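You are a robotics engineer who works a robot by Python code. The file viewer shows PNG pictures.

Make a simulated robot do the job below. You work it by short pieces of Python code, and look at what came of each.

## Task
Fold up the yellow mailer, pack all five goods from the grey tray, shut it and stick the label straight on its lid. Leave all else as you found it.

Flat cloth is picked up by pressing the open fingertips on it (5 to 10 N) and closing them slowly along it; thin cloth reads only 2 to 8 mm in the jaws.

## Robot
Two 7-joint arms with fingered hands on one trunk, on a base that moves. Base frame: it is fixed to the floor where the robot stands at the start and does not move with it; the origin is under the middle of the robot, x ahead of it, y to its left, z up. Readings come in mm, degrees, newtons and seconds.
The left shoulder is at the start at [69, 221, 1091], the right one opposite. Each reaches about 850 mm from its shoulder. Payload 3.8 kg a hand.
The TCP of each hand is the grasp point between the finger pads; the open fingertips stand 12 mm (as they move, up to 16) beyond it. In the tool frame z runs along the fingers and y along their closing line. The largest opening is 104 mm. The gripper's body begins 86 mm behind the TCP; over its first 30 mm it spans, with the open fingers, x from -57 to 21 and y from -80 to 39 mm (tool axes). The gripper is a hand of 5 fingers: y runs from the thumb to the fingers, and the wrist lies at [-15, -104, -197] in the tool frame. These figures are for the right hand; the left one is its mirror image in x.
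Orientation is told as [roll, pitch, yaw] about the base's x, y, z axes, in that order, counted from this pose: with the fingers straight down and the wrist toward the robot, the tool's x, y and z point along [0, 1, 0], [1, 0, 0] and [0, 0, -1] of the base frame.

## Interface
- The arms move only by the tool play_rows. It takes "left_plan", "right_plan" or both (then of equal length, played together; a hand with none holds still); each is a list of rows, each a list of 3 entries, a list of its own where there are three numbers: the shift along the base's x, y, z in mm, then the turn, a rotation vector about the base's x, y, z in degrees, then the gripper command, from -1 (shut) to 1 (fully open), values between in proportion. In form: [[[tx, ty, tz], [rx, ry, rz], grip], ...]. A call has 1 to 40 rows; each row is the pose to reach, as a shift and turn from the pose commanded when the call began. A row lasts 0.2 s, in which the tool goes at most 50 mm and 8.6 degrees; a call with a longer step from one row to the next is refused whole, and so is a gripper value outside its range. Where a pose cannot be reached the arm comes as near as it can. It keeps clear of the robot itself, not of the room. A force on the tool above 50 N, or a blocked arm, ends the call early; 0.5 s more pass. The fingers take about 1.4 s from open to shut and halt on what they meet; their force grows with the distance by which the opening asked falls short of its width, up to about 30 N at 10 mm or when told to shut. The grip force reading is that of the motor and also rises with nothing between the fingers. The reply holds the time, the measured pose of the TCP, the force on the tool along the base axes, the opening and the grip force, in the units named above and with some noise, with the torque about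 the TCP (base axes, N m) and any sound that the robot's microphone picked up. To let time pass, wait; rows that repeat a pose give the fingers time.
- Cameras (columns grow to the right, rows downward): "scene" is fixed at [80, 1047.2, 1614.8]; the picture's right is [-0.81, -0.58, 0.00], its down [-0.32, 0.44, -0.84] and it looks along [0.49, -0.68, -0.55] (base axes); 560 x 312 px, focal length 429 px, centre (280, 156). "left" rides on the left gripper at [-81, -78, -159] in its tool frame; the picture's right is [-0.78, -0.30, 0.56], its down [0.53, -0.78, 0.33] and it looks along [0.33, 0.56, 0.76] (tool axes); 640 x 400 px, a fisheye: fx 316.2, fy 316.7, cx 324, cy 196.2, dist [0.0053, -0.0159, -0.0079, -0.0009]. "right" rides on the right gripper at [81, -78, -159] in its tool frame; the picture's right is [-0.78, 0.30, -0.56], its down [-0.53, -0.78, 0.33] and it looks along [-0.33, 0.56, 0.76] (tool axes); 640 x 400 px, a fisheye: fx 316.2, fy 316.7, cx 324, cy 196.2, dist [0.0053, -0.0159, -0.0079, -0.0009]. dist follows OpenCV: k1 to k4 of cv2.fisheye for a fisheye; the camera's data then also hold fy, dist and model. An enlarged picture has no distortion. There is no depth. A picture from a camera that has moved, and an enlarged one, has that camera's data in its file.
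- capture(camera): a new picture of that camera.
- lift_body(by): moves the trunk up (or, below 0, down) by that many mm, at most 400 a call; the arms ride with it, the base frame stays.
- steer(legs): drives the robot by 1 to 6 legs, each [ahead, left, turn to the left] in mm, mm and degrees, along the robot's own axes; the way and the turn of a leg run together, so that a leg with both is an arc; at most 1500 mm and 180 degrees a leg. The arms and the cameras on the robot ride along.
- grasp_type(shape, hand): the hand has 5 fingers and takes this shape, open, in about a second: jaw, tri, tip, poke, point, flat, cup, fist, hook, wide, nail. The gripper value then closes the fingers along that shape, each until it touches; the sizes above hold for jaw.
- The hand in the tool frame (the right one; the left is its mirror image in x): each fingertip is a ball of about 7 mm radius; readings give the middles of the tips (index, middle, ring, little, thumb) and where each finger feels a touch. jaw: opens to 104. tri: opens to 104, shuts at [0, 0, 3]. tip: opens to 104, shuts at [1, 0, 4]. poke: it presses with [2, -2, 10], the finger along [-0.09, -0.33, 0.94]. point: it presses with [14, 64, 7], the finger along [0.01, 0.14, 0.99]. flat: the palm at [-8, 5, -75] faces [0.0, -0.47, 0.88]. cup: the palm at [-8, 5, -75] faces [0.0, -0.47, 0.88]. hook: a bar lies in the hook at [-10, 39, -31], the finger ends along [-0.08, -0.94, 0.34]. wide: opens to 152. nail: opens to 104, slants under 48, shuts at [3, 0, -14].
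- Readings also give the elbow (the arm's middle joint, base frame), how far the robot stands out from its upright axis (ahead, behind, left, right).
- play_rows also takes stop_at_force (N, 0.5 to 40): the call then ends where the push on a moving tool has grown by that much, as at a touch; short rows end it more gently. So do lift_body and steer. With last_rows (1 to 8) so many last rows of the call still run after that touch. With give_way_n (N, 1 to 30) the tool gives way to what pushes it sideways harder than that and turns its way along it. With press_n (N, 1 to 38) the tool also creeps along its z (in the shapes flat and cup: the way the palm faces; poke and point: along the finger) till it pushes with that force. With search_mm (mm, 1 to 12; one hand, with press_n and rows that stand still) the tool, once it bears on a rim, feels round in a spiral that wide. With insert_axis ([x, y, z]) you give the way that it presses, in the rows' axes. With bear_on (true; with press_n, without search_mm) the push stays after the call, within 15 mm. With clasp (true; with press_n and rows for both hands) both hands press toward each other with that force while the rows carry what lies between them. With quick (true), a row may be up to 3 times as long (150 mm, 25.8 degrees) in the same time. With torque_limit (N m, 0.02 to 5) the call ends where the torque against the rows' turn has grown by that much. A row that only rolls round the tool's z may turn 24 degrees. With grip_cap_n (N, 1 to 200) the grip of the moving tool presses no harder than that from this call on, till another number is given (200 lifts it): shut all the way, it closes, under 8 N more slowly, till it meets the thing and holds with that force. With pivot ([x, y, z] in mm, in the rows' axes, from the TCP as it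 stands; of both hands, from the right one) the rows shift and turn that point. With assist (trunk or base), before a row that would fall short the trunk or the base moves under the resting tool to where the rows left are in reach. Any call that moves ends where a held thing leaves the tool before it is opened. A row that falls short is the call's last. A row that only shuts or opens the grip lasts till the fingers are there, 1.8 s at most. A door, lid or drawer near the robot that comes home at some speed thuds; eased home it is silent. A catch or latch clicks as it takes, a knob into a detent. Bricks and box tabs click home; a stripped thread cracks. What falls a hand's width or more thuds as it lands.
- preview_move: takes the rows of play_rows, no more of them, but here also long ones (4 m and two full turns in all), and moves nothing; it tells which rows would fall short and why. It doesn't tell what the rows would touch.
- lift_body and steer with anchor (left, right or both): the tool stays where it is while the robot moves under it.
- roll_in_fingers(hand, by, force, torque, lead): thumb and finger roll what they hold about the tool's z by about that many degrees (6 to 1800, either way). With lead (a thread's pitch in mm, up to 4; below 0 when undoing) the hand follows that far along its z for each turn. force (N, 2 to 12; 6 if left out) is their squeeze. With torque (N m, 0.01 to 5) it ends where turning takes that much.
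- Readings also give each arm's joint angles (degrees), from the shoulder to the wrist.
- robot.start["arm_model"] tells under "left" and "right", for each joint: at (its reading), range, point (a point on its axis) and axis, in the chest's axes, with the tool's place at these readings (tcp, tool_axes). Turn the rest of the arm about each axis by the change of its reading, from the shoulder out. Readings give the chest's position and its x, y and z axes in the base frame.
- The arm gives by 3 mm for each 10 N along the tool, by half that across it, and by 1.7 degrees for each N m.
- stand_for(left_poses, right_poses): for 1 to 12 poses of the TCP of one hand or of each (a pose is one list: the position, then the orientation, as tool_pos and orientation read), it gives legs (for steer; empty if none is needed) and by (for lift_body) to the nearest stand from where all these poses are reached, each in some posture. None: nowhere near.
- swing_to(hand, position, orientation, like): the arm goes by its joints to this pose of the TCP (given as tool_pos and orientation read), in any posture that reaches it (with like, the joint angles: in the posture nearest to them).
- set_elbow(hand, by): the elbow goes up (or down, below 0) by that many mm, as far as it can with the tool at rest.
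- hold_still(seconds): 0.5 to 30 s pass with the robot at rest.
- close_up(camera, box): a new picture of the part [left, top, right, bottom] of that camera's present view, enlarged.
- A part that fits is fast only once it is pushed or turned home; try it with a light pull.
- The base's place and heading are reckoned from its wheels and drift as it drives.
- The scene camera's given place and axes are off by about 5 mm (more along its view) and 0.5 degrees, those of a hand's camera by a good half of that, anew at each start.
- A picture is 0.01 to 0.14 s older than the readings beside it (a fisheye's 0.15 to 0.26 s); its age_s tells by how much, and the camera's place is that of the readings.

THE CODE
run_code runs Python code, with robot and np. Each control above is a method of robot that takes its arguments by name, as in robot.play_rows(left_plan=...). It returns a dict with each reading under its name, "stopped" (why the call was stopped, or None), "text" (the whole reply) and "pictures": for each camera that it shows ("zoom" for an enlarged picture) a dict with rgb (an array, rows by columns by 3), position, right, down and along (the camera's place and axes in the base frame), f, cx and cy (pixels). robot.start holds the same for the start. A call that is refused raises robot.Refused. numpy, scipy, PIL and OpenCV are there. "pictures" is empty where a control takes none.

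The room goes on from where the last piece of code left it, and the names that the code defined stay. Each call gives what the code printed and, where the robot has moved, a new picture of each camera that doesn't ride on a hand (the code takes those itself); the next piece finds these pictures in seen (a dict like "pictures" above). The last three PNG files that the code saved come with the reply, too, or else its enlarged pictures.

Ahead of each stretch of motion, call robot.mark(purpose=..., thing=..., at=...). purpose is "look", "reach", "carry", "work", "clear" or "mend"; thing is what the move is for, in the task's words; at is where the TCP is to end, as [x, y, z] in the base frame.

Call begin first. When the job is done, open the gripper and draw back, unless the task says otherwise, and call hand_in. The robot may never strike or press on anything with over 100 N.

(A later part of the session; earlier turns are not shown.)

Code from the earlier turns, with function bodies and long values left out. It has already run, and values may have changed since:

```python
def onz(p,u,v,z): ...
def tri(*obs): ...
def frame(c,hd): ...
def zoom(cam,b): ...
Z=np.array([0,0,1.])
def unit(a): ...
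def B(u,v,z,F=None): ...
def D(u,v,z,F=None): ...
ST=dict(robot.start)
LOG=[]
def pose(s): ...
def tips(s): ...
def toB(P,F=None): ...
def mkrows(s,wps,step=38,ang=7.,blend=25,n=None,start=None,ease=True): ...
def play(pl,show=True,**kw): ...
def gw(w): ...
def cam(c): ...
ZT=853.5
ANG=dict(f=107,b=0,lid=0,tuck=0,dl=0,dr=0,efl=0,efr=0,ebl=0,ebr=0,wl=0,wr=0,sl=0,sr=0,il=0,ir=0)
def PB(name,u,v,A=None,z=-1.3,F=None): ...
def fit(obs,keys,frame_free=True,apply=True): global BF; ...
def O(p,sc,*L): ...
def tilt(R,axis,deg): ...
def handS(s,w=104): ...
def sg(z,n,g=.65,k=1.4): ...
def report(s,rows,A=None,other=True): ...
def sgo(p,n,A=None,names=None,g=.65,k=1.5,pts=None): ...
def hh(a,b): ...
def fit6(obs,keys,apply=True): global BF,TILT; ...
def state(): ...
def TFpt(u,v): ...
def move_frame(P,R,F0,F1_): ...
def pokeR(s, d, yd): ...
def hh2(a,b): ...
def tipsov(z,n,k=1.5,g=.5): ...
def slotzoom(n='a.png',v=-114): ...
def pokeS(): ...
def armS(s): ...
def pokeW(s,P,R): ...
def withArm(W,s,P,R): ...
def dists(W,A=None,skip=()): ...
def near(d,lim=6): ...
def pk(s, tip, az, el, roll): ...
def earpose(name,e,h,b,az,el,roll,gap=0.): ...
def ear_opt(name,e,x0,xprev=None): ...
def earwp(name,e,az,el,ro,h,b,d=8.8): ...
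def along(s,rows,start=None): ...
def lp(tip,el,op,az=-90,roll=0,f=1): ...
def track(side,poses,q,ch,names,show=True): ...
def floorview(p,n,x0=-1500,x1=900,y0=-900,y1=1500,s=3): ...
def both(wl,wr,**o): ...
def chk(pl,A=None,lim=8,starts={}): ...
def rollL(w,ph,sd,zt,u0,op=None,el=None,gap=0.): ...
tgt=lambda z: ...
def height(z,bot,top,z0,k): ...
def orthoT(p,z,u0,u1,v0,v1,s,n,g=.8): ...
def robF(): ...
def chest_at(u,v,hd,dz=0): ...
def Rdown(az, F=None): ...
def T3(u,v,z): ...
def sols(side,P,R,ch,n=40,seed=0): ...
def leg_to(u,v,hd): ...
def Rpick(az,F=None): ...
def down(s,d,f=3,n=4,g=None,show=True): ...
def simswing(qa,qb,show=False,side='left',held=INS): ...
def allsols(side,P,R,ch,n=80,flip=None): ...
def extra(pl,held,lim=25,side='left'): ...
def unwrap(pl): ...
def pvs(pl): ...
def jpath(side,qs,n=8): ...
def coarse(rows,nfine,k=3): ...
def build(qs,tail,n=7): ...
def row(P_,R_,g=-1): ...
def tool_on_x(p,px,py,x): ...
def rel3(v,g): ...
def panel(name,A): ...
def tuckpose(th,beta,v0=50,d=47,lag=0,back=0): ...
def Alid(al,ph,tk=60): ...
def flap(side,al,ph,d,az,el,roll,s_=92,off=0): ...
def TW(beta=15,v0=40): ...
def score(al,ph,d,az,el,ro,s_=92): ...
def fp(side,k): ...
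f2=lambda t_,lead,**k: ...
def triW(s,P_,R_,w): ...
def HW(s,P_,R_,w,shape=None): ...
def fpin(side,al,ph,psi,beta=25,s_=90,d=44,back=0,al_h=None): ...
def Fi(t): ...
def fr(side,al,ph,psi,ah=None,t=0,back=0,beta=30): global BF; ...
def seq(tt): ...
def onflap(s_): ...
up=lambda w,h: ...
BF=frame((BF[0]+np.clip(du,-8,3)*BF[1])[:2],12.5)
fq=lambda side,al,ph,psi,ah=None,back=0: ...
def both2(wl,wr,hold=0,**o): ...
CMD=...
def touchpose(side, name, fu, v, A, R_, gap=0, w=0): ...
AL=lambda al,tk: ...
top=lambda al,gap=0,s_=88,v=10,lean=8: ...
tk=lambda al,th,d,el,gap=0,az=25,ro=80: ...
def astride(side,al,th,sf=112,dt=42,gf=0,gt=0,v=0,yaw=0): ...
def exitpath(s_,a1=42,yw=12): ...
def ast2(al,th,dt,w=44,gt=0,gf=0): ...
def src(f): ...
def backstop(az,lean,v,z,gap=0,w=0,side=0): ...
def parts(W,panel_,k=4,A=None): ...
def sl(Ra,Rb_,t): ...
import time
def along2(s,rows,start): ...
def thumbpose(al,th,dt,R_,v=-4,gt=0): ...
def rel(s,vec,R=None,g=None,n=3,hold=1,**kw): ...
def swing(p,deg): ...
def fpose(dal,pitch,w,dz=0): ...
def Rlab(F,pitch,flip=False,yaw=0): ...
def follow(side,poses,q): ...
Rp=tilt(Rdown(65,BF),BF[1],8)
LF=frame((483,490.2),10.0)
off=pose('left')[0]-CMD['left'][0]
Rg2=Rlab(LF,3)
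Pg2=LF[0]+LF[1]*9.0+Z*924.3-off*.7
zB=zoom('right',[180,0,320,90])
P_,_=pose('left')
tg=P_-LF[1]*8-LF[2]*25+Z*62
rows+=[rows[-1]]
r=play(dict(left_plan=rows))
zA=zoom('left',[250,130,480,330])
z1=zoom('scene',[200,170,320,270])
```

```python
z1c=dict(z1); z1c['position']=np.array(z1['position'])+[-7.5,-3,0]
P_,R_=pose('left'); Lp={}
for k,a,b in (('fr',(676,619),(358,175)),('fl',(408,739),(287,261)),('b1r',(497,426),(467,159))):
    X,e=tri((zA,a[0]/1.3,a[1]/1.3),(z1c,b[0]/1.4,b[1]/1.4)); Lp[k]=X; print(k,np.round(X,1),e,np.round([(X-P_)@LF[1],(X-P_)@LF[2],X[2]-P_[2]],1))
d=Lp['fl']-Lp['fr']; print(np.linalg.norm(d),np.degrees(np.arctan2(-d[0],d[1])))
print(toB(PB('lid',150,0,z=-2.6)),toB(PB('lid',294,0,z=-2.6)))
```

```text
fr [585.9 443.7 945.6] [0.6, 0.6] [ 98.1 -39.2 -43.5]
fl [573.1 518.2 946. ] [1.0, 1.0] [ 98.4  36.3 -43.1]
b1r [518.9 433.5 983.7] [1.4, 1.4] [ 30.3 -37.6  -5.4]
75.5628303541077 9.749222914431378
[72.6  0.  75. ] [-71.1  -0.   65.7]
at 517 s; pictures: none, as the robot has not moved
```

```python
Rh=Rlab(BF,5,yaw=0.2); Ph=B(-38,1.4,134)
P_,_=CMD['left']; print(toB(P_))
wl=[(B(-38,220,146),Rg2),(B(-38,60,146),Rh),(Ph,Rh)]
rows=mkrows('left',wl,start=CMD['left'],step=28,blend=40); rows+=[rows[-1]]
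print(len(rows),pvs(dict(left_plan=rows)))
WR=HW('right',*pose('right'),0); A_=along2('left',rows,CMD['left'])
for (P1,R1,w),(q,ep,er,e) in zip(A_,follow('left',[a[:2] for a in A_],np.array(ST['left_joint angles']))):
    W=HW('left',P1,R1,w); print(toB(P1),np.round(q).astype(int),round(ep),near(dists(W),25),hh2(W,WR)[0])
for pt,u,zz in ((5,-40,117),(15,-40,105),(20,-40,103),(20,-40,98),(25,-42,98)):
    d=dists(HW('left',B(u,0,zz),Rlab(BF,pt),0)); d2=dists(HW('left',B(u,0,zz+3),Rlab(BF,pt),10)); print(pt,u,zz,{k:d[k] for k in ('f','lid','TABLE')},{k:d2[k] for k in ('f','lid')})
```

```text
[-38.9 273.4 136.5]
12 every row is in reach
[-38.7 259.9 138.9] [ 11  67 -36 129 -87 -64 124] 0 {'PRINTER': (24.8, 'th2')} 309.0
[-38.3 232.9 143.3] [ 13  61 -38 130 -87 -62 118] 0 {} 282.3
[-38.  205.6 145.5] [ 16  55 -40 130 -87 -60 113] 0 {} 255.7
[-38.  178.3 146. ] [ 18  49 -43 129 -87 -59 107] 0 {} 229.3
[-38.  150.9 146. ] [ 20  44 -46 128 -88 -58 102] 0 {} 203.1
[-38.  123.6 146. ] [ 22  38 -49 127 -88 -58  97] 0 {'f': (22.8, 'th2'), 'efl': (23.8, 'th2'), 'wl': (19.7, 'th2'), 'il': (19.7, 'th2')} 177.3
[-38.   96.2 146. ] [ 23  32 -51 124 -89 -58  93] 0 {'f': (22.2, 'th2'), 'il': (23.3, 'th2')} 152.0
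[-38.   68.8 145. ] [ 25  27 -54 122 -90 -59  90] 0 {'f': (21.5, 'th2')} 127.5
[-38.   41.6 142.1] [ 26  22 -56 118 -92 -60  88] 0 {'f': (18.6, 'th2')} 104.7
[-38.   14.8 136.8] [ 27  17 -58 114 -94 -61  88] 0 {'f': (13.5, 'th2'), 'lid': (21.1, 'th2'), 'tuck': (21.1, 'th2')} 85.0
[-38.    1.4 134. ] [ 28  15 -59 112 -95 -61  88] 0 {'f': (12.8, 'th2'), 'lid': (18.4, 'th2'), 'tuck': (18.4, 'th2')} 76.6
[-38.    1.4 134. ] [ 28  15 -59 112 -95 -61  88] 0 {'f': (12.8, 'th2'), 'lid': (18.4, 'th2'), 'tuck': (18.4, 'th2')} 76.6
5 -40 117 {'f': (-0.1, 'th2'), 'lid': (2.0, 'th2'), 'TABLE': (68.2, 'fl0')} {'f': (1.2, 'th2'), 'lid': (5.1, 'th2')}
15 -40 105 {'f': (-4.9, 'th2'), 'lid': (-0.1, 'th2'), 'TABLE': (64.2, 'th2')} {'f': (-2.3, 'th2'), 'lid': (2.7, 'th2')}
20 -40 103 {'f': (-2.9, 'th2'), 'lid': (1.9, 'th2'), 'TABLE': (66.0, 'th2')} {'f': (0.0, 'th2'), 'lid': (4.8, 'th2')}
20 -40 98 {'f': (-5.9, 'th2'), 'lid': (-2.4, 'th2'), 'TABLE': (61.0, 'th2')} {'f': (-3.6, 'th2'), 'lid': (-0.2, 'th2')}
25 -42 98 {'f': (-2.9, 'th2'), 'lid': (1.1, 'th2'), 'TABLE': (65.0, 'th2')} {'f': (-0.7, 'th2'), 'lid': (3.5, 'th2')}
at 517 s; pictures: scene
```

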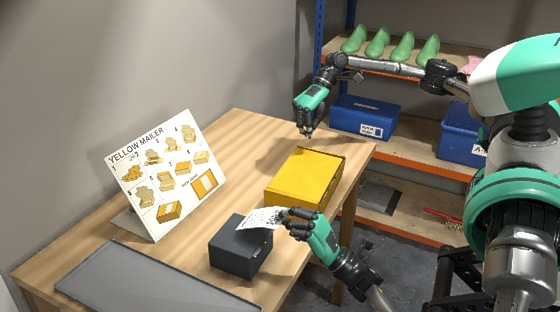

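```python
Rh=Rlab(BF,10,yaw=0.2); Ph=B(-35,1.4,141)
wl=[(B(-37,220,150),Rg2),(B(-35,60,151),Rh),(Ph,Rh)]
rows=mkrows('left',wl,start=CMD['left'],step=28,blend=40); rows+=[rows[-1]]
print(len(rows),pvs(dict(left_plan=rows)))
robot.mark(purpose='carry',thing='label',at=Ph.tolist())
r=play(dict(left_plan=rows)); CMD['left']=(Ph,Rh)
time.sleep(.6)
zB=zoom('right',[110,40,370,340]); sg(zB,'b.png',k=1.5,g=1)
zA=zoom('left',[250,130,520,360]); sg(zA,'a.png',g=.7,k=1.3)
z1=zoom('scene',[255,135,365,225]); sg(z1,'c.png',g=.9)
print(toB(pose('left')[0]))
```

```text
12 every row is in reach
t 519.8 stopped: None | left joints allow a turn about the tool's z of: [300.0, -60.0]
  L [544.7, 198.8, 991.0] [0.1, -80.1, 12.5] F [0.2, -0.3, 0.3] w 0.1 g 9.0 elb [140. 423. 833.] q [28, 15, -59, 116, -86, -61, 80]
     left_touch [[-8.1, -0.1, 2.9], [7.9, -0.1, 2.3], None, None, [0.0, -1.1, 3.0]]
  R [629.3, 121.0, 993.4] [3.5, -7.3, 76.7] F [0.1, -0.5, -0.9] w 0.0 g 6.0 elb [ 392. -231. 1113.] q [101, 47, -79, 84, 114, -64, -31]
[-37.    1.2 137.5]
at 520 s; pictures: scene, b.png, a.png, c.png
```

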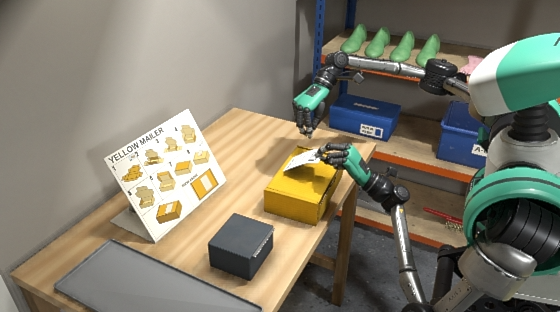

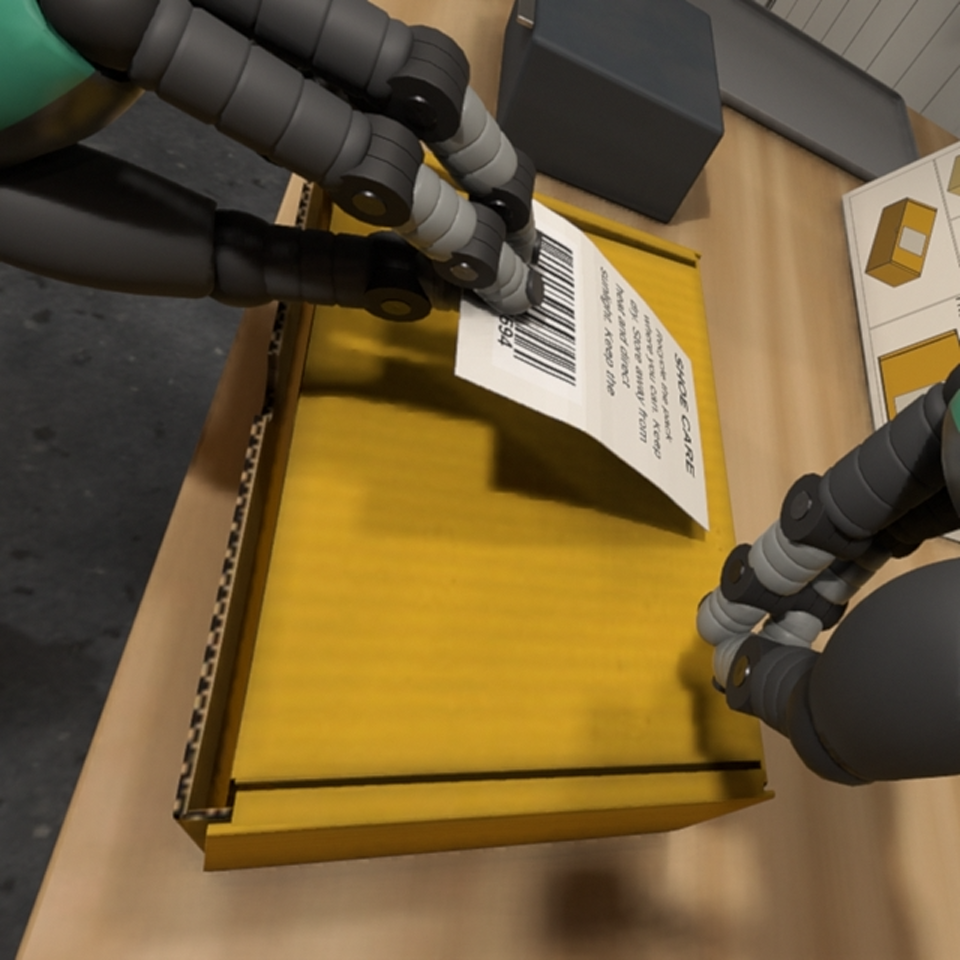

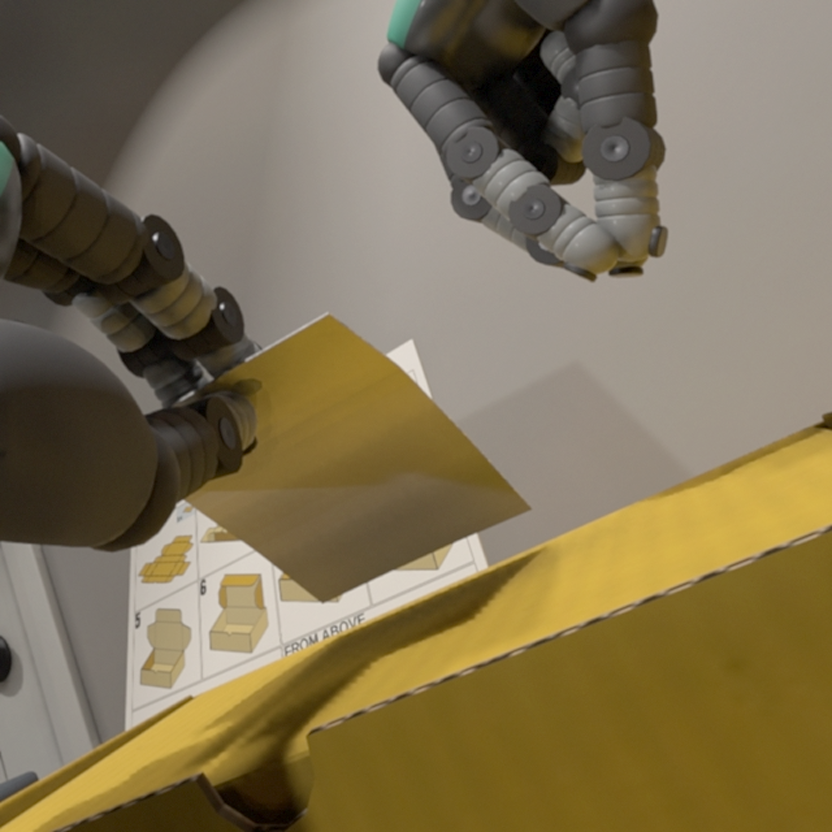

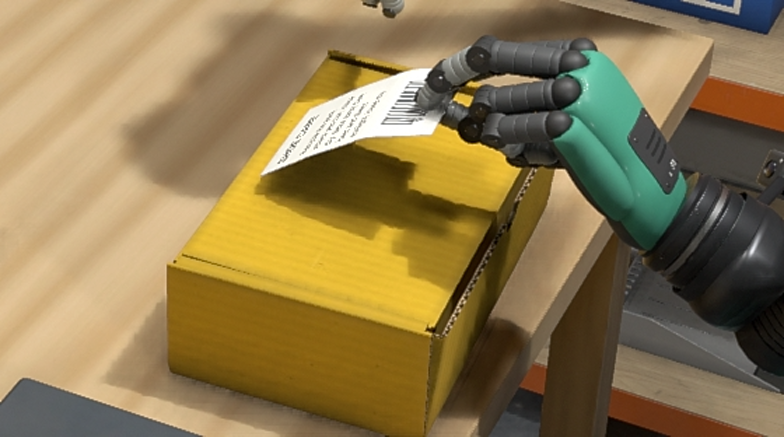

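```python
Lq={}
for k,b,a in (('fr',(708,529),(531,510)),('fl',(690,359),(323,602)),('nr',(455,374),(328,313))):
    X,e=tri((zB,b[0]/1.5,b[1]/1.5),(zA,a[0]/1.3,a[1]/1.3)); Lq[k]=X; print(k,toB(X),e)
for zz in (73,76):
    bl,br=onz(zB,696/1.5,268/1.5,ZT+zz),onz(zB,761/1.5,762/1.5,ZT+zz); fr=onz(zB,233/1.5,779/1.5,ZT+zz-4)
    print(toB(bl),toB(br),toB(fr))
hdg=lambda a,b: np.degrees(np.arctan2(-(a-b)[0],(a-b)[1]))
print('lid hinge',hdg(bl,br),'label far edge',hdg(Lq['fl'],Lq['fr']),'label side',np.degrees(np.arctan2(*(Lq['fr']-Lq['nr'])[[1,0]])),'lid side',np.degrees(np.arctan2(*(br-fr)[[1,0]])))
zf=(Lq['fl'][2]+Lq['fr'][2])/2
a,b=onz(zB,690/1.5,359/1.5,zf),onz(zB,708/1.5,529/1.5,zf); print(hdg(a,b),toB(a),toB(b))
```

```text
fr [ 52.9 -32.2  84.6] [1.4, 1.4]
fl [52.9 43.1 86. ] [1.9, 1.9]
nr [-46.  -32.9 139.2] [1.3, 1.3]
[ 70.2 115.1  73. ] [  70.5 -109.1   73. ] [ -75.1 -108.2   69. ]
[ 68.2 111.4  76. ] [  68.4 -109.7   76. ] [ -75.1 -108.8   72. ]
lid hinge 12.21360904925153 label far edge 12.083363369862289 label side 12.60683888761309 lid side 11.816445981844062
11.590812375406966 [53.3 46.2 85.3] [ 52.6 -30.9  85.3]
at 520 s; pictures: none, as the robot has not moved
```

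```python
P0l=CMD['left'][0]
wl=[(P0l+D(0.5,-3,-8),Rh),(P0l+D(0.5,-3,-13),Rh),(P0l+D(-1.5,-3,-27),Rlab(BF,22,yaw=0.2))]
Ppress=B(40,1,116)
wr=[(B(42,-40,128),Rp),(Ppress,Rp)]
ll=mkrows('left',wl,start=CMD['left'],step=5,ang=3,blend=3)
rr=mkrows('right',wr,start=CMD['right'],n=len(ll),blend=20)
pl=dict(left_plan=ll+[ll[-1]],right_plan=rr+[rr[-1]]); print(len(ll),pvs(pl))
offL=pose('left')[0]-CMD['left'][0]
for a,b in list(zip(along2('left',ll,CMD['left']),along2('right',rr,CMD['right'])))[-3:]:
    Wa,Wb=HW('left',a[0]+offL,a[1],0),HW('right',*b); print(toB(a[0]+offL),near(dists(Wa),10),toB(b[0]),hh2(Wa,Wb))
print(hh2(Wa,HW('right',B(40,1,85),Rp,0)))
assert 'every row' in pvs(pl) and hh2(Wa,Wb)[0]>20
robot.mark(purpose='carry',thing='label (lay it on the lid)',at=wl[-1][0].tolist())
r=play(pl); CMD['left']=wl[-1]; CMD['right']=wr[-1]
time.sleep(.4)
zB=zoom('right',[110,60,400,360]); sg(zB,'b.png',k=1.5,g=1)
zA=zoom('left',[250,130,520,360]); sg(zA,'a.png',g=.7,k=1.3)
z1=zoom('scene',[255,135,365,225]); sg(z1,'c.png',g=.9)
print(toB(pose('left')[0]),toB(pose('right')[0]))
```

```text
8 every row is in reach
[-37.8  -1.8 115.4] {'f': (2.9, 'th2')} [ 41.  -19.6 122. ] (54.3, 'i0', 'th1')
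[-38.3  -1.8 112.1] {'f': (2.2, 'th2')} [ 40.3  -5.9 118. ] (48.5, 'i0', 'th1')
[-38.5  -1.8 110.5] {'f': (2.0, 'th2')} [ 40.   1. 116.] (46.3, 'i0', 'th2')
(45.0, 'i0', 'th3')
t 521.9 stopped: None | left joints allow a turn about the tool's z of: [320.0, -50.0] / right joints allow a turn about the tool's z of: [170.0, -60.0]
  L [543.6, 197.5, 964.7] [0.2, -67.6, 12.2] F [-0.1, -0.3, 0.7] w 0.1 g 9.4 elb [129. 400. 825.] q [25, 12, -56, 119, -73, -62, 68]
     left_touch [[-7.6, 0.0, 3.4], [8.2, 0.7, 2.9], None, None, [-0.2, -1.3, 2.7]]
  R [620.3, 216.3, 968.3] [3.6, -7.1, 76.8] F [-0.8, -0.6, -0.2] w 0.0 g 6.2 elb [ 417. -172. 1106.] q [101, 35, -82, 81, 108, -58, -23]
[-38.4   0.2 111.2] [ 40.6   2.4 114.8]
at 522 s; pictures: scene, b.png, a.png, c.png
```

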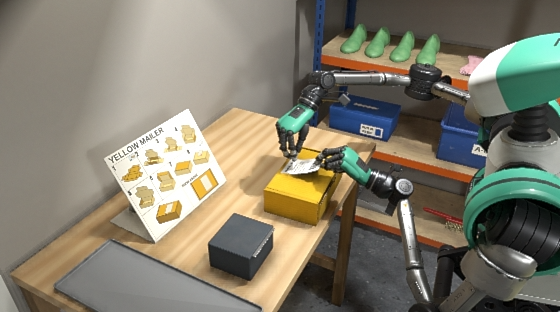

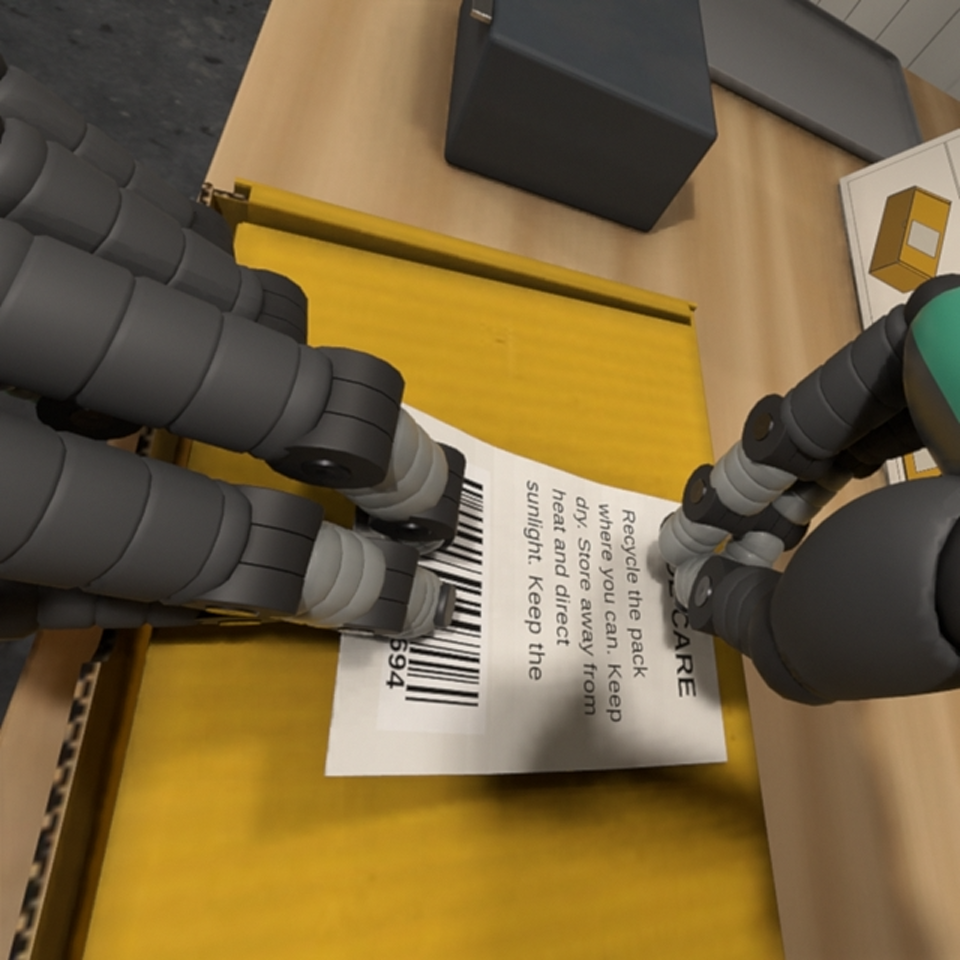

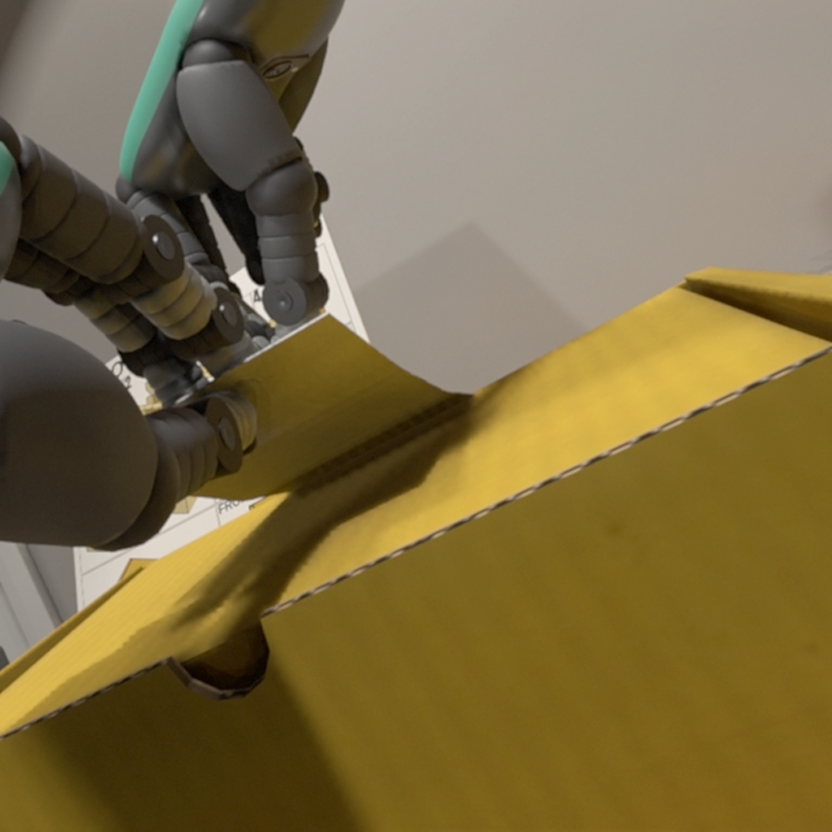

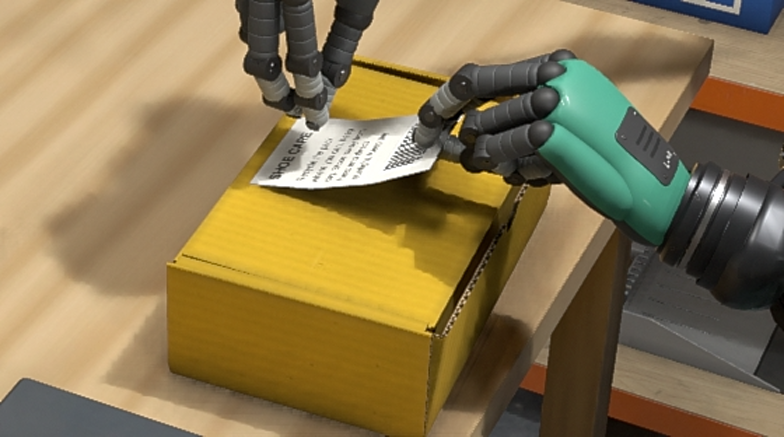

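```python
c=onz(zB,727/1.5,762/1.5,ZT+74); e1=onz(zB,757/1.5,760/1.5,ZT+74); e2=onz(zB,691/1.5,325/1.5,ZT+74); print(toB(c),toB(e1),toB(e2))
assert toB(e1)[0]-toB(c)[0]>6
robot.mark(purpose='work',thing='label (press its far end on)',at=B(42,1,84).tolist())
rr=mkrows('right',[(B(42,1,100),Rp),(B(42,1,77),Rp)],start=CMD['right'],step=5,ease=False)
r=play(dict(right_plan=rr),stop_at_force=7)
CMD['right']=(pose('right')[0],Rp); print(toB(pose('right')[0]),toB(pose('left')[0]))
time.sleep(.3)
zB=zoom('right',[110,60,400,360]); sg(zB,'b.png',k=1.5,g=1)
z1=zoom('scene',[255,135,365,225]); sg(z1,'c.png',g=.9)
```

```text
[ 61.3 -40.4  74. ] [ 71.6 -40.7  74. ] [ 70.4 112.2  74. ]
t 524.1 stopped: stopped in row 8 (right hand): the force on the tool changed by as much as was asked; the commanded pose now lies on the row's line, as far along as the tool got | right joints allow a turn about the tool's z of: [170.0, -60.0] / stopped in row 8 (right hand): the force on the tool changed by as much as was asked; the commanded pose now lies on the row's line, as far along as the tool got
  L [543.5, 197.6, 964.4] [0.2, -67.7, 12.2] F [-0.1, 0.0, -0.3] w 0.1 g 9.7 elb [129. 400. 825.] q [25, 12, -56, 119, -73, -62, 68]
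     left_touch [[-7.7, 0.4, 2.6], [9.5, -0.2, 3.6], None, None, [-0.2, -0.9, 3.0]]
  R [620.1, 217.8, 939.4] [3.5, -7.2, 76.9] F [0.7, 0.1, 2.1] w 0.0 g 5.4 elb [ 416. -174. 1089.] q [98, 35, -82, 82, 106, -55, -24]
[40.7  3.9 85.9] [-38.5   0.3 110.9]
at 524 s; pictures: scene, b.png, c.png
```

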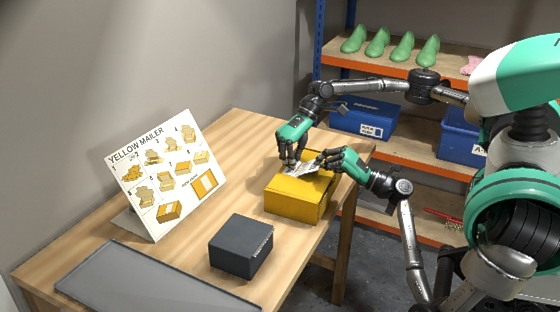

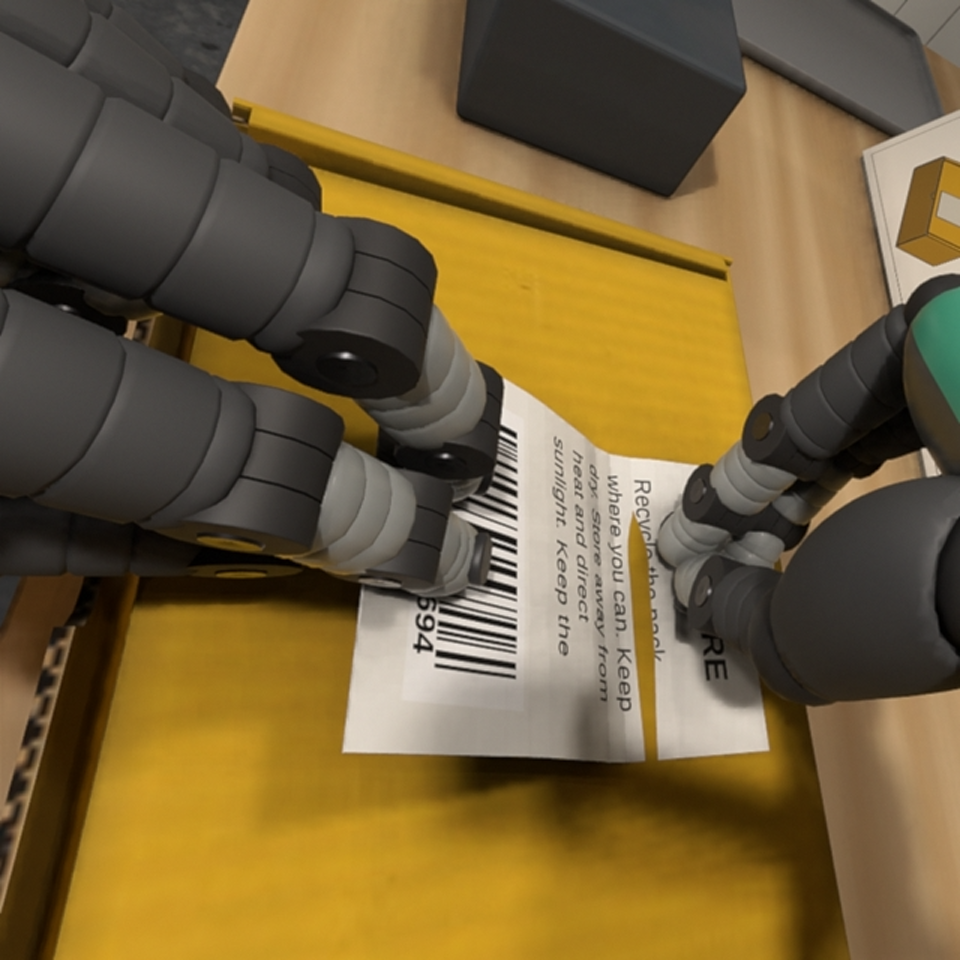

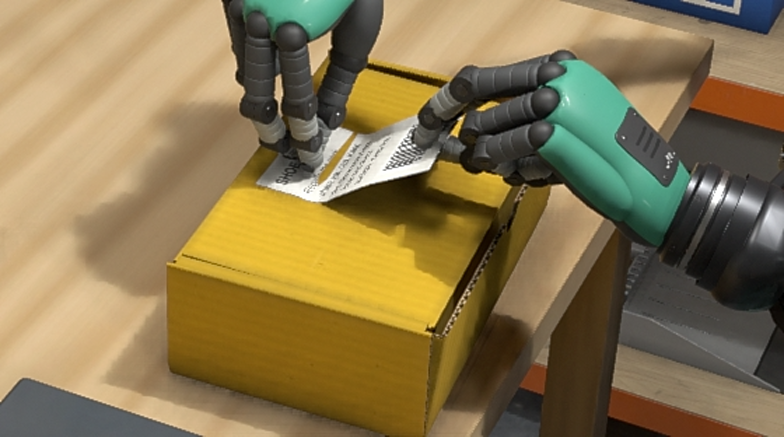

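```python
P0l,R0l=CMD['left']
wl=[(P0l+D(-1,0,2),R0l,gw(10)),(P0l+D(-8,0,3),R0l,gw(16)),(P0l+D(-32,0,1),R0l,gw(20)),(P0l+D(-70,35,15),R0l,gw(30))]
ll=[[(wl[0][0]-P0l).tolist(),[0,0,0],gw(10)]]*2
tmp=mkrows('left',wl[1:],start=CMD['left'],step=14,blend=10)
for x in tmp: x[2]=max(x[2],gw(14))
ll+=tmp+[tmp[-1]]
rr=[[[0,0,-1.5],[0,0,0],-1]]*len(ll)
pl=dict(left_plan=ll,right_plan=rr); print(len(ll),pvs(pl))
offL=pose('left')[0]-P0l
for a in along2('left',ll,CMD['left']): print(toB(a[0]+offL),round(a[2]),near(dists(HW('left',a[0]+offL,a[1],a[2])),8))
robot.mark(purpose='clear',thing='label',at=wl[-1][0].tolist())
r=play(pl); CMD['left']=wl[-1][:2]; CMD['right']=(CMD['right'][0]-Z*1.5,Rp)
time.sleep(.4)
zB=zoom('right',[110,60,400,360]); sg(zB,'b.png',k=1.5,g=1)
z1=zoom('scene',[255,135,365,225]); sg(z1,'c.png',g=.9)
```

```text
11 every row is in reach
[-39.5   0.3 112.9] 10 {'f': (5.8, 'th2')}
[-39.5   0.3 112.9] 10 {'f': (5.8, 'th2')}
[-42.    0.3 112.2] 14 {'f': (5.6, 'th2')}
[-53.3   0.3 113.3] 17 {}
[-65.9   0.8 112.5] 19 {}
[-76.9   6.3 114.3] 22 {}
[-86.   14.6 117.6] 24 {}
[-95.   22.8 120.9] 26 {}
[-104.    31.1  124.2] 29 {}
[-108.5   35.3  125.9] 30 {}
[-108.5   35.3  125.9] 30 {}
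t 526.8 stopped: None | left joints allow a turn about the tool's z of: [30.0, -50.0] / right joints allow a turn about the tool's z of: [170.0, -60.0]
  L [467.0, 216.3, 980.5] [0.1, -67.6, 12.2] F [0.2, 0.3, -0.1] w 30.1 g 0.1 elb [ 78. 431. 822.] q [16, 19, -59, 134, -77, -65, 64]
     left_touch [None, None, None, None, [0.2, -14.6, 2.5]]
  R [621.1, 215.4, 938.6] [3.6, -7.2, 76.8] F [0.1, 0.3, 2.7] w 0.0 g 6.3 elb [ 416. -174. 1089.] q [97, 35, -82, 81, 106, -55, -24]
at 527 s; pictures: scene, b.png, c.png
```

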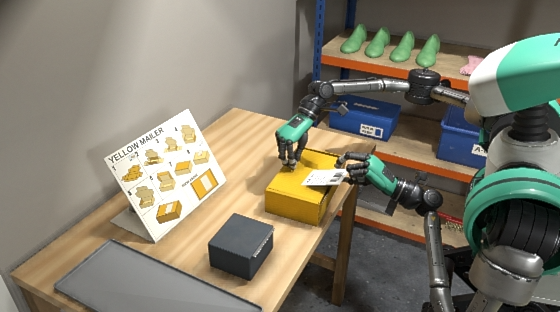

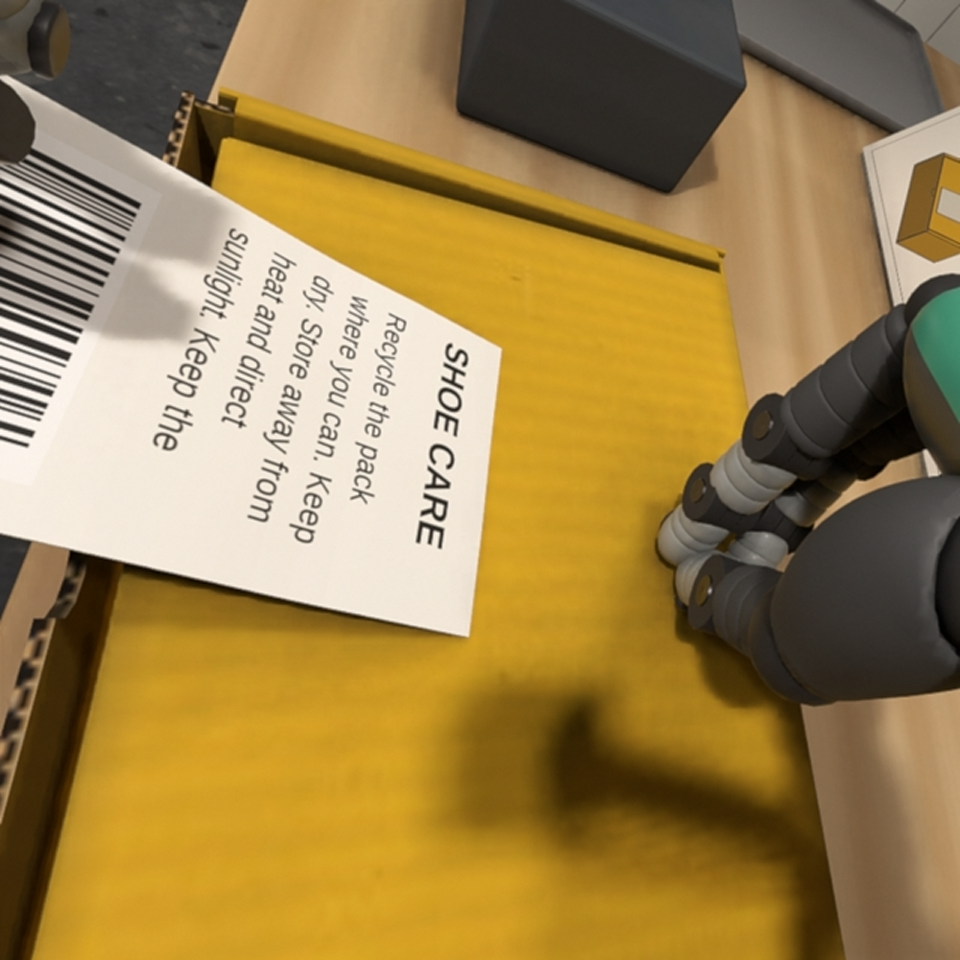

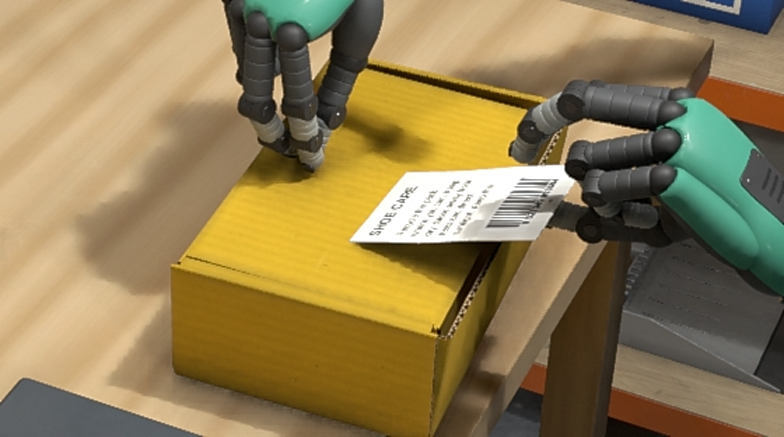

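```python
zA=zoom('left',[250,150,520,380]); tipsov(zA,'a.png',g=.6,k=1.4)
pR=cam('right'); sg(pR,'b.png',k=1.5,g=1)
z1=zoom('scene',[295,150,365,200]); sg(z1,'c.png',g=.9,k=1.6)
a,b=onz(zB,501/1.5,348/1.5,ZT+72),onz(zB,469/1.5,636/1.5,ZT+72); print(toB(a),toB(b),hdg(a,b),np.linalg.norm(a-b))
print(LOG[-1]); print(LOG[-2])
```

```text
[-8.8 63.5 72. ] [-15.8 -12.9  72. ] 6.9344943581625555 76.74668702226516
time_s: 526.8
left_tool_pos: [467.0, 216.3, 980.5]
left_orientation: [0.1, -67.6, 12.2]
left_wrist_force: [0.2, 0.3, -0.1]
left_wrist_torque: [0.01, 0.0, 0.01]
left_width: 30.1
left_grasp_force: 0.1
left_shape: tri
left_fingertips: [[-8.9, 21.6, 3.5], [8.4, 21.9, 3.5], [25.6, -7.7, -54.0], [37.0, -7.5, -62.2], [-0.3, -23.1, 3.7]]
left_touch: [-, -, -, -, [0.2, -14.6, 2.5]]
left_joint angles: [16.1, 19.3, -59.2, 134.5, -77.1, -65.1, 64.0]
left_elbow: [77.9, 431.1, 822.3]
right_tool_pos: [621.1, 215.4, 938.6]
right_orientation: [3.6, -7.2, 76.8]
right_wrist_force: [0.1, 0.3, 2.7]
right_wrist_torque: [0.0, -0.02, 0.01]
right_width: 0.0
right_grasp_force: 6.3
right_shape: tri
right_fingertips: [[9.3, 2.8, 4.3], [-8.3, 2.1, 2.6], [-25.0, -4.2, -65.3], [-37.4, -6.1, -70.2], [1.2, -4.9, 2.0]]
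right_joint angles: [97.3, 35.0, -82.0, 81.3, 106.1, -55.3, -24.2]
right_elbow: [415.8, -173.6, 1089.1]
left joints allow a turn about the tool's z of: [30.0, -50.0]
right joints allow a turn about the tool's z of: [170.0, -60.0]
trunk travel left (down, up): [-186.0, 270.0]
robot x, y, heading: [29.6, 125.6, 11.4]
stands out: [664.0, 337.0, 369.0, 436.0]
chest position: [56.8, 127.8, 1111.5]
chest axes: [[0.963, 0.191, -0.1903], [-0.1945, 0.9809, 0.0001], [0.1867, 0.037, 0.9817]]
time_s: 524.1
left_tool_pos: [543.5, 197.6, 964.4]
left_orientation: [0.2, -67.7, 12.2]
left_wrist_force: [-0.1, 0.0, -0.3]
left_wrist_torque: [-0.01, 0.0, 0.02]
left_width: 0.1
left_grasp_force: 9.7
left_shape: tri
left_fingertips: [[-7.8, 4.9, 3.5], [9.2, 5.5, 5.8], [25.0, -3.3, -65.0], [36.8, -6.1, -70.7], [1.2, -5.7, 2.1]]
left_touch: [[-7.7, 0.4, 2.6], [9.5, -0.2, 3.6], -, -, [-0.2, -0.9, 3.0]]
left_joint angles: [25.0, 11.6, -56.2, 118.9, -73.2, -61.6, 68.2]
left_elbow: [129.3, 400.0, 825.1]
right_tool_pos: [620.1, 217.8, 939.4]
right_orientation: [3.5, -7.2, 76.9]
right_wrist_force: [0.7, 0.1, 2.1]
right_wrist_torque: [0.04, -0.03, 0.0]
right_width: 0.0
right_grasp_force: 5.4
right_shape: tri
right_fingertips: [[9.3, 2.8, 4.3], [-8.7, 2.3, 3.7], [-25.0, -4.2, -65.3], [-37.4, -6.1, -70.2], [1.2, -4.9, 2.0]]
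right_joint angles: [97.5, 35.0, -82.0, 81.5, 106.1, -55.3, -23.9]
right_elbow: [415.8, -173.6, 1089.1]
right joints allow a turn about the tool's z of: [170.0, -60.0]
trunk travel left (down, up): [-186.0, 270.0]
robot x, y, heading: [29.6, 125.6, 11.4]
stands out: [663.0, 337.0, 329.0, 436.0]
chest position: [56.8, 127.9, 1111.4]
chest axes: [[0.9629, 0.1909, -0.1905], [-0.1945, 0.9809, 0.0], [0.1869, 0.0371, 0.9817]]
stopped in row 8 (right hand): the force on the tool changed by as much as was asked; the commanded pose now lies on the row's line, as far along as the tool got
at 527 s; pictures: a.png, b.png, c.png
```

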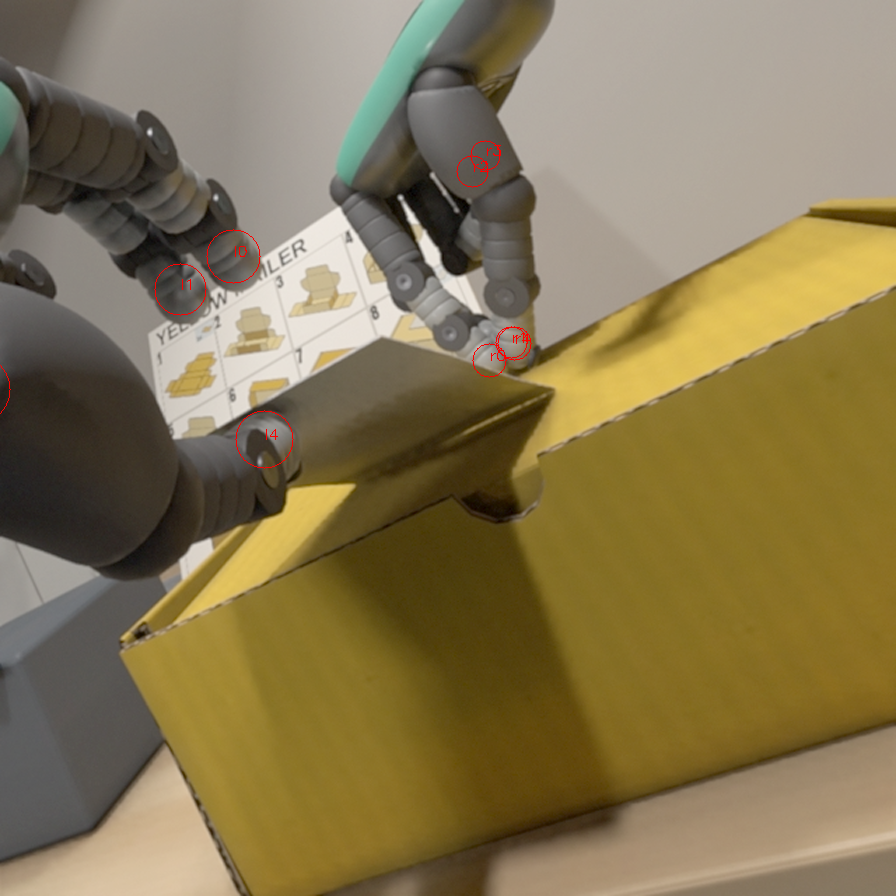

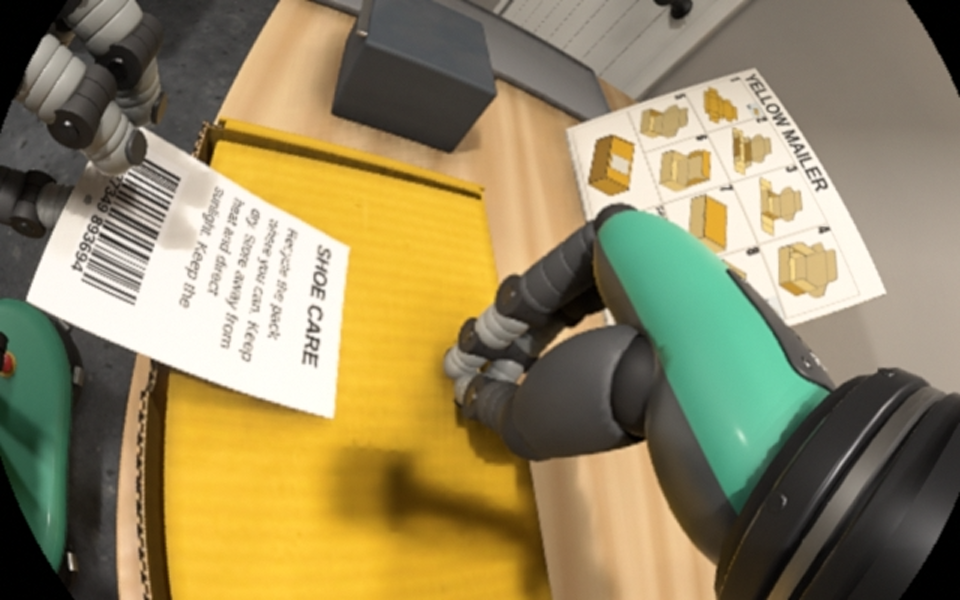

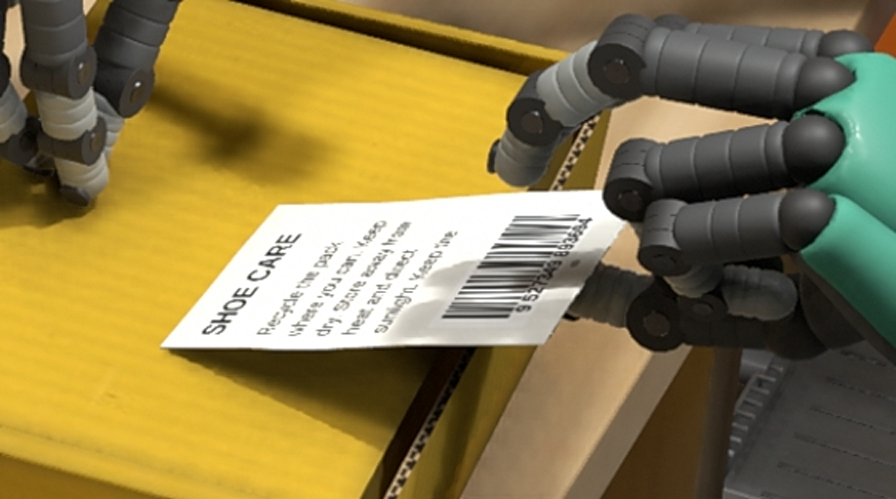

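```python
nr,e=tri((pR,28/1.5,300/1.5),(zA,382/1.4,337/1.4)); print(toB(nr),e)
fr,e=tri((pR,333/1.5,417/1.5),(zA,553/1.4,391/1.4)); print(toB(fr),e)
ax=unit((fr-nr)); print('len',np.linalg.norm(fr-nr),'yaw',np.degrees(np.arctan2(ax[1],ax[0])))
side=unit(np.cross(Z,ax)); nn=np.cross(ax,side)
for t in tips('left')[[0,1,4]]: print(np.round([(t-nr)@ax,(t-nr)@side,(t-nr)@nn],1))
obs=O(zB,1.5,('base',75.5,121.5,723,253,76),('base',-75,121,220,90,76),('lid',294,110,224,138,-2.6),('f',-149,117,184,93,-1.3))+O(zA,1.4,('f',-149,117,122,652,-1.3),('f',-149,-11,539,454,-1.3),('f',-149,11,453,497,-1.3),('base',75.5,-121.5,822,203,76))
fit(obs,['f','lid'],apply=False)
```

```text
[-122.8   -2.7  111.3] [0.5, 0.5]
[-15.7 -11.8  70.1] [0.0, 0.0]
len 115.09093506766222 yaw 7.336282403118383
[ 8.7 30.5 40.1]
[ 7.3 47.8 39.9]
[ 7.1 37.7 -4.9]
frame [576.6 205.4  12.7] {'f': np.float64(83.8), 'lid': np.float64(90.8)} res mm [1.6 1.4 1.3 1.9 2.3 2.2 2.7 5.5]
at 527 s; pictures: none, as the robot has not moved
```

```python
BF=frame((577.2,205.7),12.4); ANG.update(lid=91,f=84.5)
for w in (0,48,80,104):
    S_,N_=handS('right',w); d={}
    for s_,n_ in zip(S_,N_): d.setdefault(n_,s_)
    print(w,{k:np.round(d[k],1).tolist() for k in ('i0','i1','i2','th0','th1') if k in d})
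for l in LOG:
    if l and 'right_touch' in l and 'right_shape: tri' in l:
        q={x.split(':')[0]:x.split(':',1)[1] for x in l.split('\n') if ':' in x}
        if float(q['time_s'])>470: print(q['time_s'],q['right_width'],q['right_orientation'],q['right_wrist_force'],q['right_touch'])
```

```text
0 {'i0': [6.0, 7.0, 4.0, 7.5], 'i1': [6.5, 13.0, -2.0, 8.0], 'i2': [8.0, 22.7, -13.7, 9.0], 'th0': [0.0, -7.0, 2.5, 7.5], 'th1': [0.0, -11.0, -0.1, 8.1]}
48 {'i0': [6.0, 31.0, 4.0, 7.5], 'i1': [6.7, 34.0, -3.2, 8.0], 'i2': [8.7, 38.8, -19.5, 9.2], 'th0': [0.0, -31.0, 2.5, 7.5], 'th1': [0.0, -33.2, -1.5, 8.1]}
80 {'i0': [6.0, 47.0, 4.0, 7.5], 'i1': [6.9, 48.0, -3.9, 8.0], 'i2': [8.9, 48.3, -21.5, 9.2], 'th0': [0.0, -47.0, 2.5, 7.5], 'th1': [0.0, -47.3, -2.0, 8.1]}
104 {'i0': [6.0, 59.0, 4.0, 7.5], 'i1': [7.0, 58.5, -4.5, 8.0], 'i2': [8.7, 56.3, -19.7, 9.0], 'th0': [0.0, -59.0, 2.5, 7.5], 'th1': [0.0, -57.5, -2.1, 8.1]}
 470.4  3.3  [61.9, -0.6, -55.1]  [-0.2, -7.3, 4.5]  [[11.8, 7.6, 6.3], [-7.3, 5.1, 11.1], -, -, [-1.0, -10.8, -21.7]]
 472.4  0.6  [61.9, -1.2, -52.2]  [0.6, -4.9, 2.2]  [[9.0, 6.3, 5.7], [-2.8, 5.2, 12.4], -, -, [-1.0, -11.9, -21.3]]
 478.8  61.0  [0.0, 17.1, 6.3]  [1.1, 0.1, 3.0]  [-, [-9.2, 35.9, 11.6], -, -, -]
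 482.2  61.4  [0.0, 17.2, 6.3]  [0.1, -0.1, 1.7]  [-, [-12.0, 36.5, 12.6], -, -, -]
 483.3  39.5  [-1.8, 20.2, 6.4]  [2.2, 0.3, 1.7]  [[11.6, 26.4, 11.1], [-3.9, 25.8, 10.3], -, -, [4.4, -27.4, 12.1]]
 485.9  48.2  [-2.1, -8.9, 6.3]  [-1.7, -0.9, 3.5]  [-, -, -, -, [0.2, -29.6, 8.3]]
 493.9  48.6  [-2.0, -11.1, 7.1]  [0.0, 0.3, 0.5]  [-, -, -, -, [3.8, -35.7, 12.2]]
 496.4  50.2  [-2.0, -10.9, 12.1]  [-4.8, -1.1, 2.2]  [-, -, -, -, [0.5, -30.3, 8.0]]
 498.5  48.5  [-2.0, -10.8, 12.1]  [-5.9, -0.1, 2.4]  [-, -, -, -, [0.6, -25.2, 4.9]]
 500.3  48.0  [-2.3, -22.9, 12.2]  [-5.2, -0.3, 2.1]  [-, -, -, -, [0.0, -25.7, 5.1]]
 502.6  80.4  [-2.2, -9.5, 12.1]  [0.4, -0.5, 4.4]  [-, [-3.9, 48.9, 11.8], -, -, -]
 504.6  79.6  [-2.0, -10.0, 12.1]  [1.3, 0.6, 3.7]  [-, [-3.8, 47.6, 11.5], -, -, -]
at 527 s; pictures: none, as the robot has not moved
```

```python
Rq=tilt(Rdown(88,BF),BF[1],-3); print(np.round(toB(BF[0]+Rq[:,2]*100)-toB(BF[0])))
Pq=B(40,-52,140)
P0l,R0l=CMD['left']; yl=R0l[:,1]
ll=[[(-yl*d).tolist(),[0,0,0],g] for d,g in ((3,gw(22)),(7,gw(13)),(11,gw(4)),(14,-1),(14,-1),(14,-1),(14,-1))]
Pr0=CMD['right'][0]
rr=mkrows('right',[(Pr0+Z*20,Rp,gw(10)),(Pq,Rq,gw(88))],start=CMD['right'],blend=10,n=8)
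ll+=[ll[-1]]*(len(rr)-len(ll)); print(len(ll),len(rr))
pl=dict(left_plan=ll,right_plan=rr); print(pvs(pl), near(dists(HW('left',pose('left')[0]-yl*14,R0l,0)),15))
assert 'every row' in pvs(pl)
robot.mark(purpose='mend',thing='label (pinch it again)',at=(P0l-yl*14).tolist())
r=play(pl,grip_cap_n=9); CMD['left']=(P0l-yl*14,R0l); CMD['right']=(Pq,Rq)
time.sleep(.4)
zB=zoom('right',[60,20,380,360]); sg(zB,'b.png',k=1.5,g=1)
zA=zoom('left',[250,150,520,380]); sg(zA,'a.png',g=.6,k=1.3)
```

```text
[  -0.   -5. -100.]
8 8
every row is in reach {}
t 529.0 stopped: None | left joints allow a turn about the tool's z of: [40.0, -50.0] / right joints allow a turn about the tool's z of: [190.0, -40.0]
  L [463.5, 214.9, 968.2] [0.1, -67.6, 12.2] F [0.6, 0.5, 0.3] w 11.6 g 8.8 elb [ 75. 439. 828.] q [16, 21, -61, 134, -79, -66, 67]
     left_touch [[-8.5, 3.9, 1.7], [8.4, 3.0, 0.9], None, None, [-1.1, 2.4, 1.1]]
  R [629.5, 162.1, 995.2] [0.0, 3.2, 100.1] F [-1.4, -0.3, 0.8] w 72.8 g 0.2 elb [ 426. -146. 1123.] q [104, 29, -77, 66, 113, -82, -51]
at 529 s; pictures: scene, b.png, a.png
```

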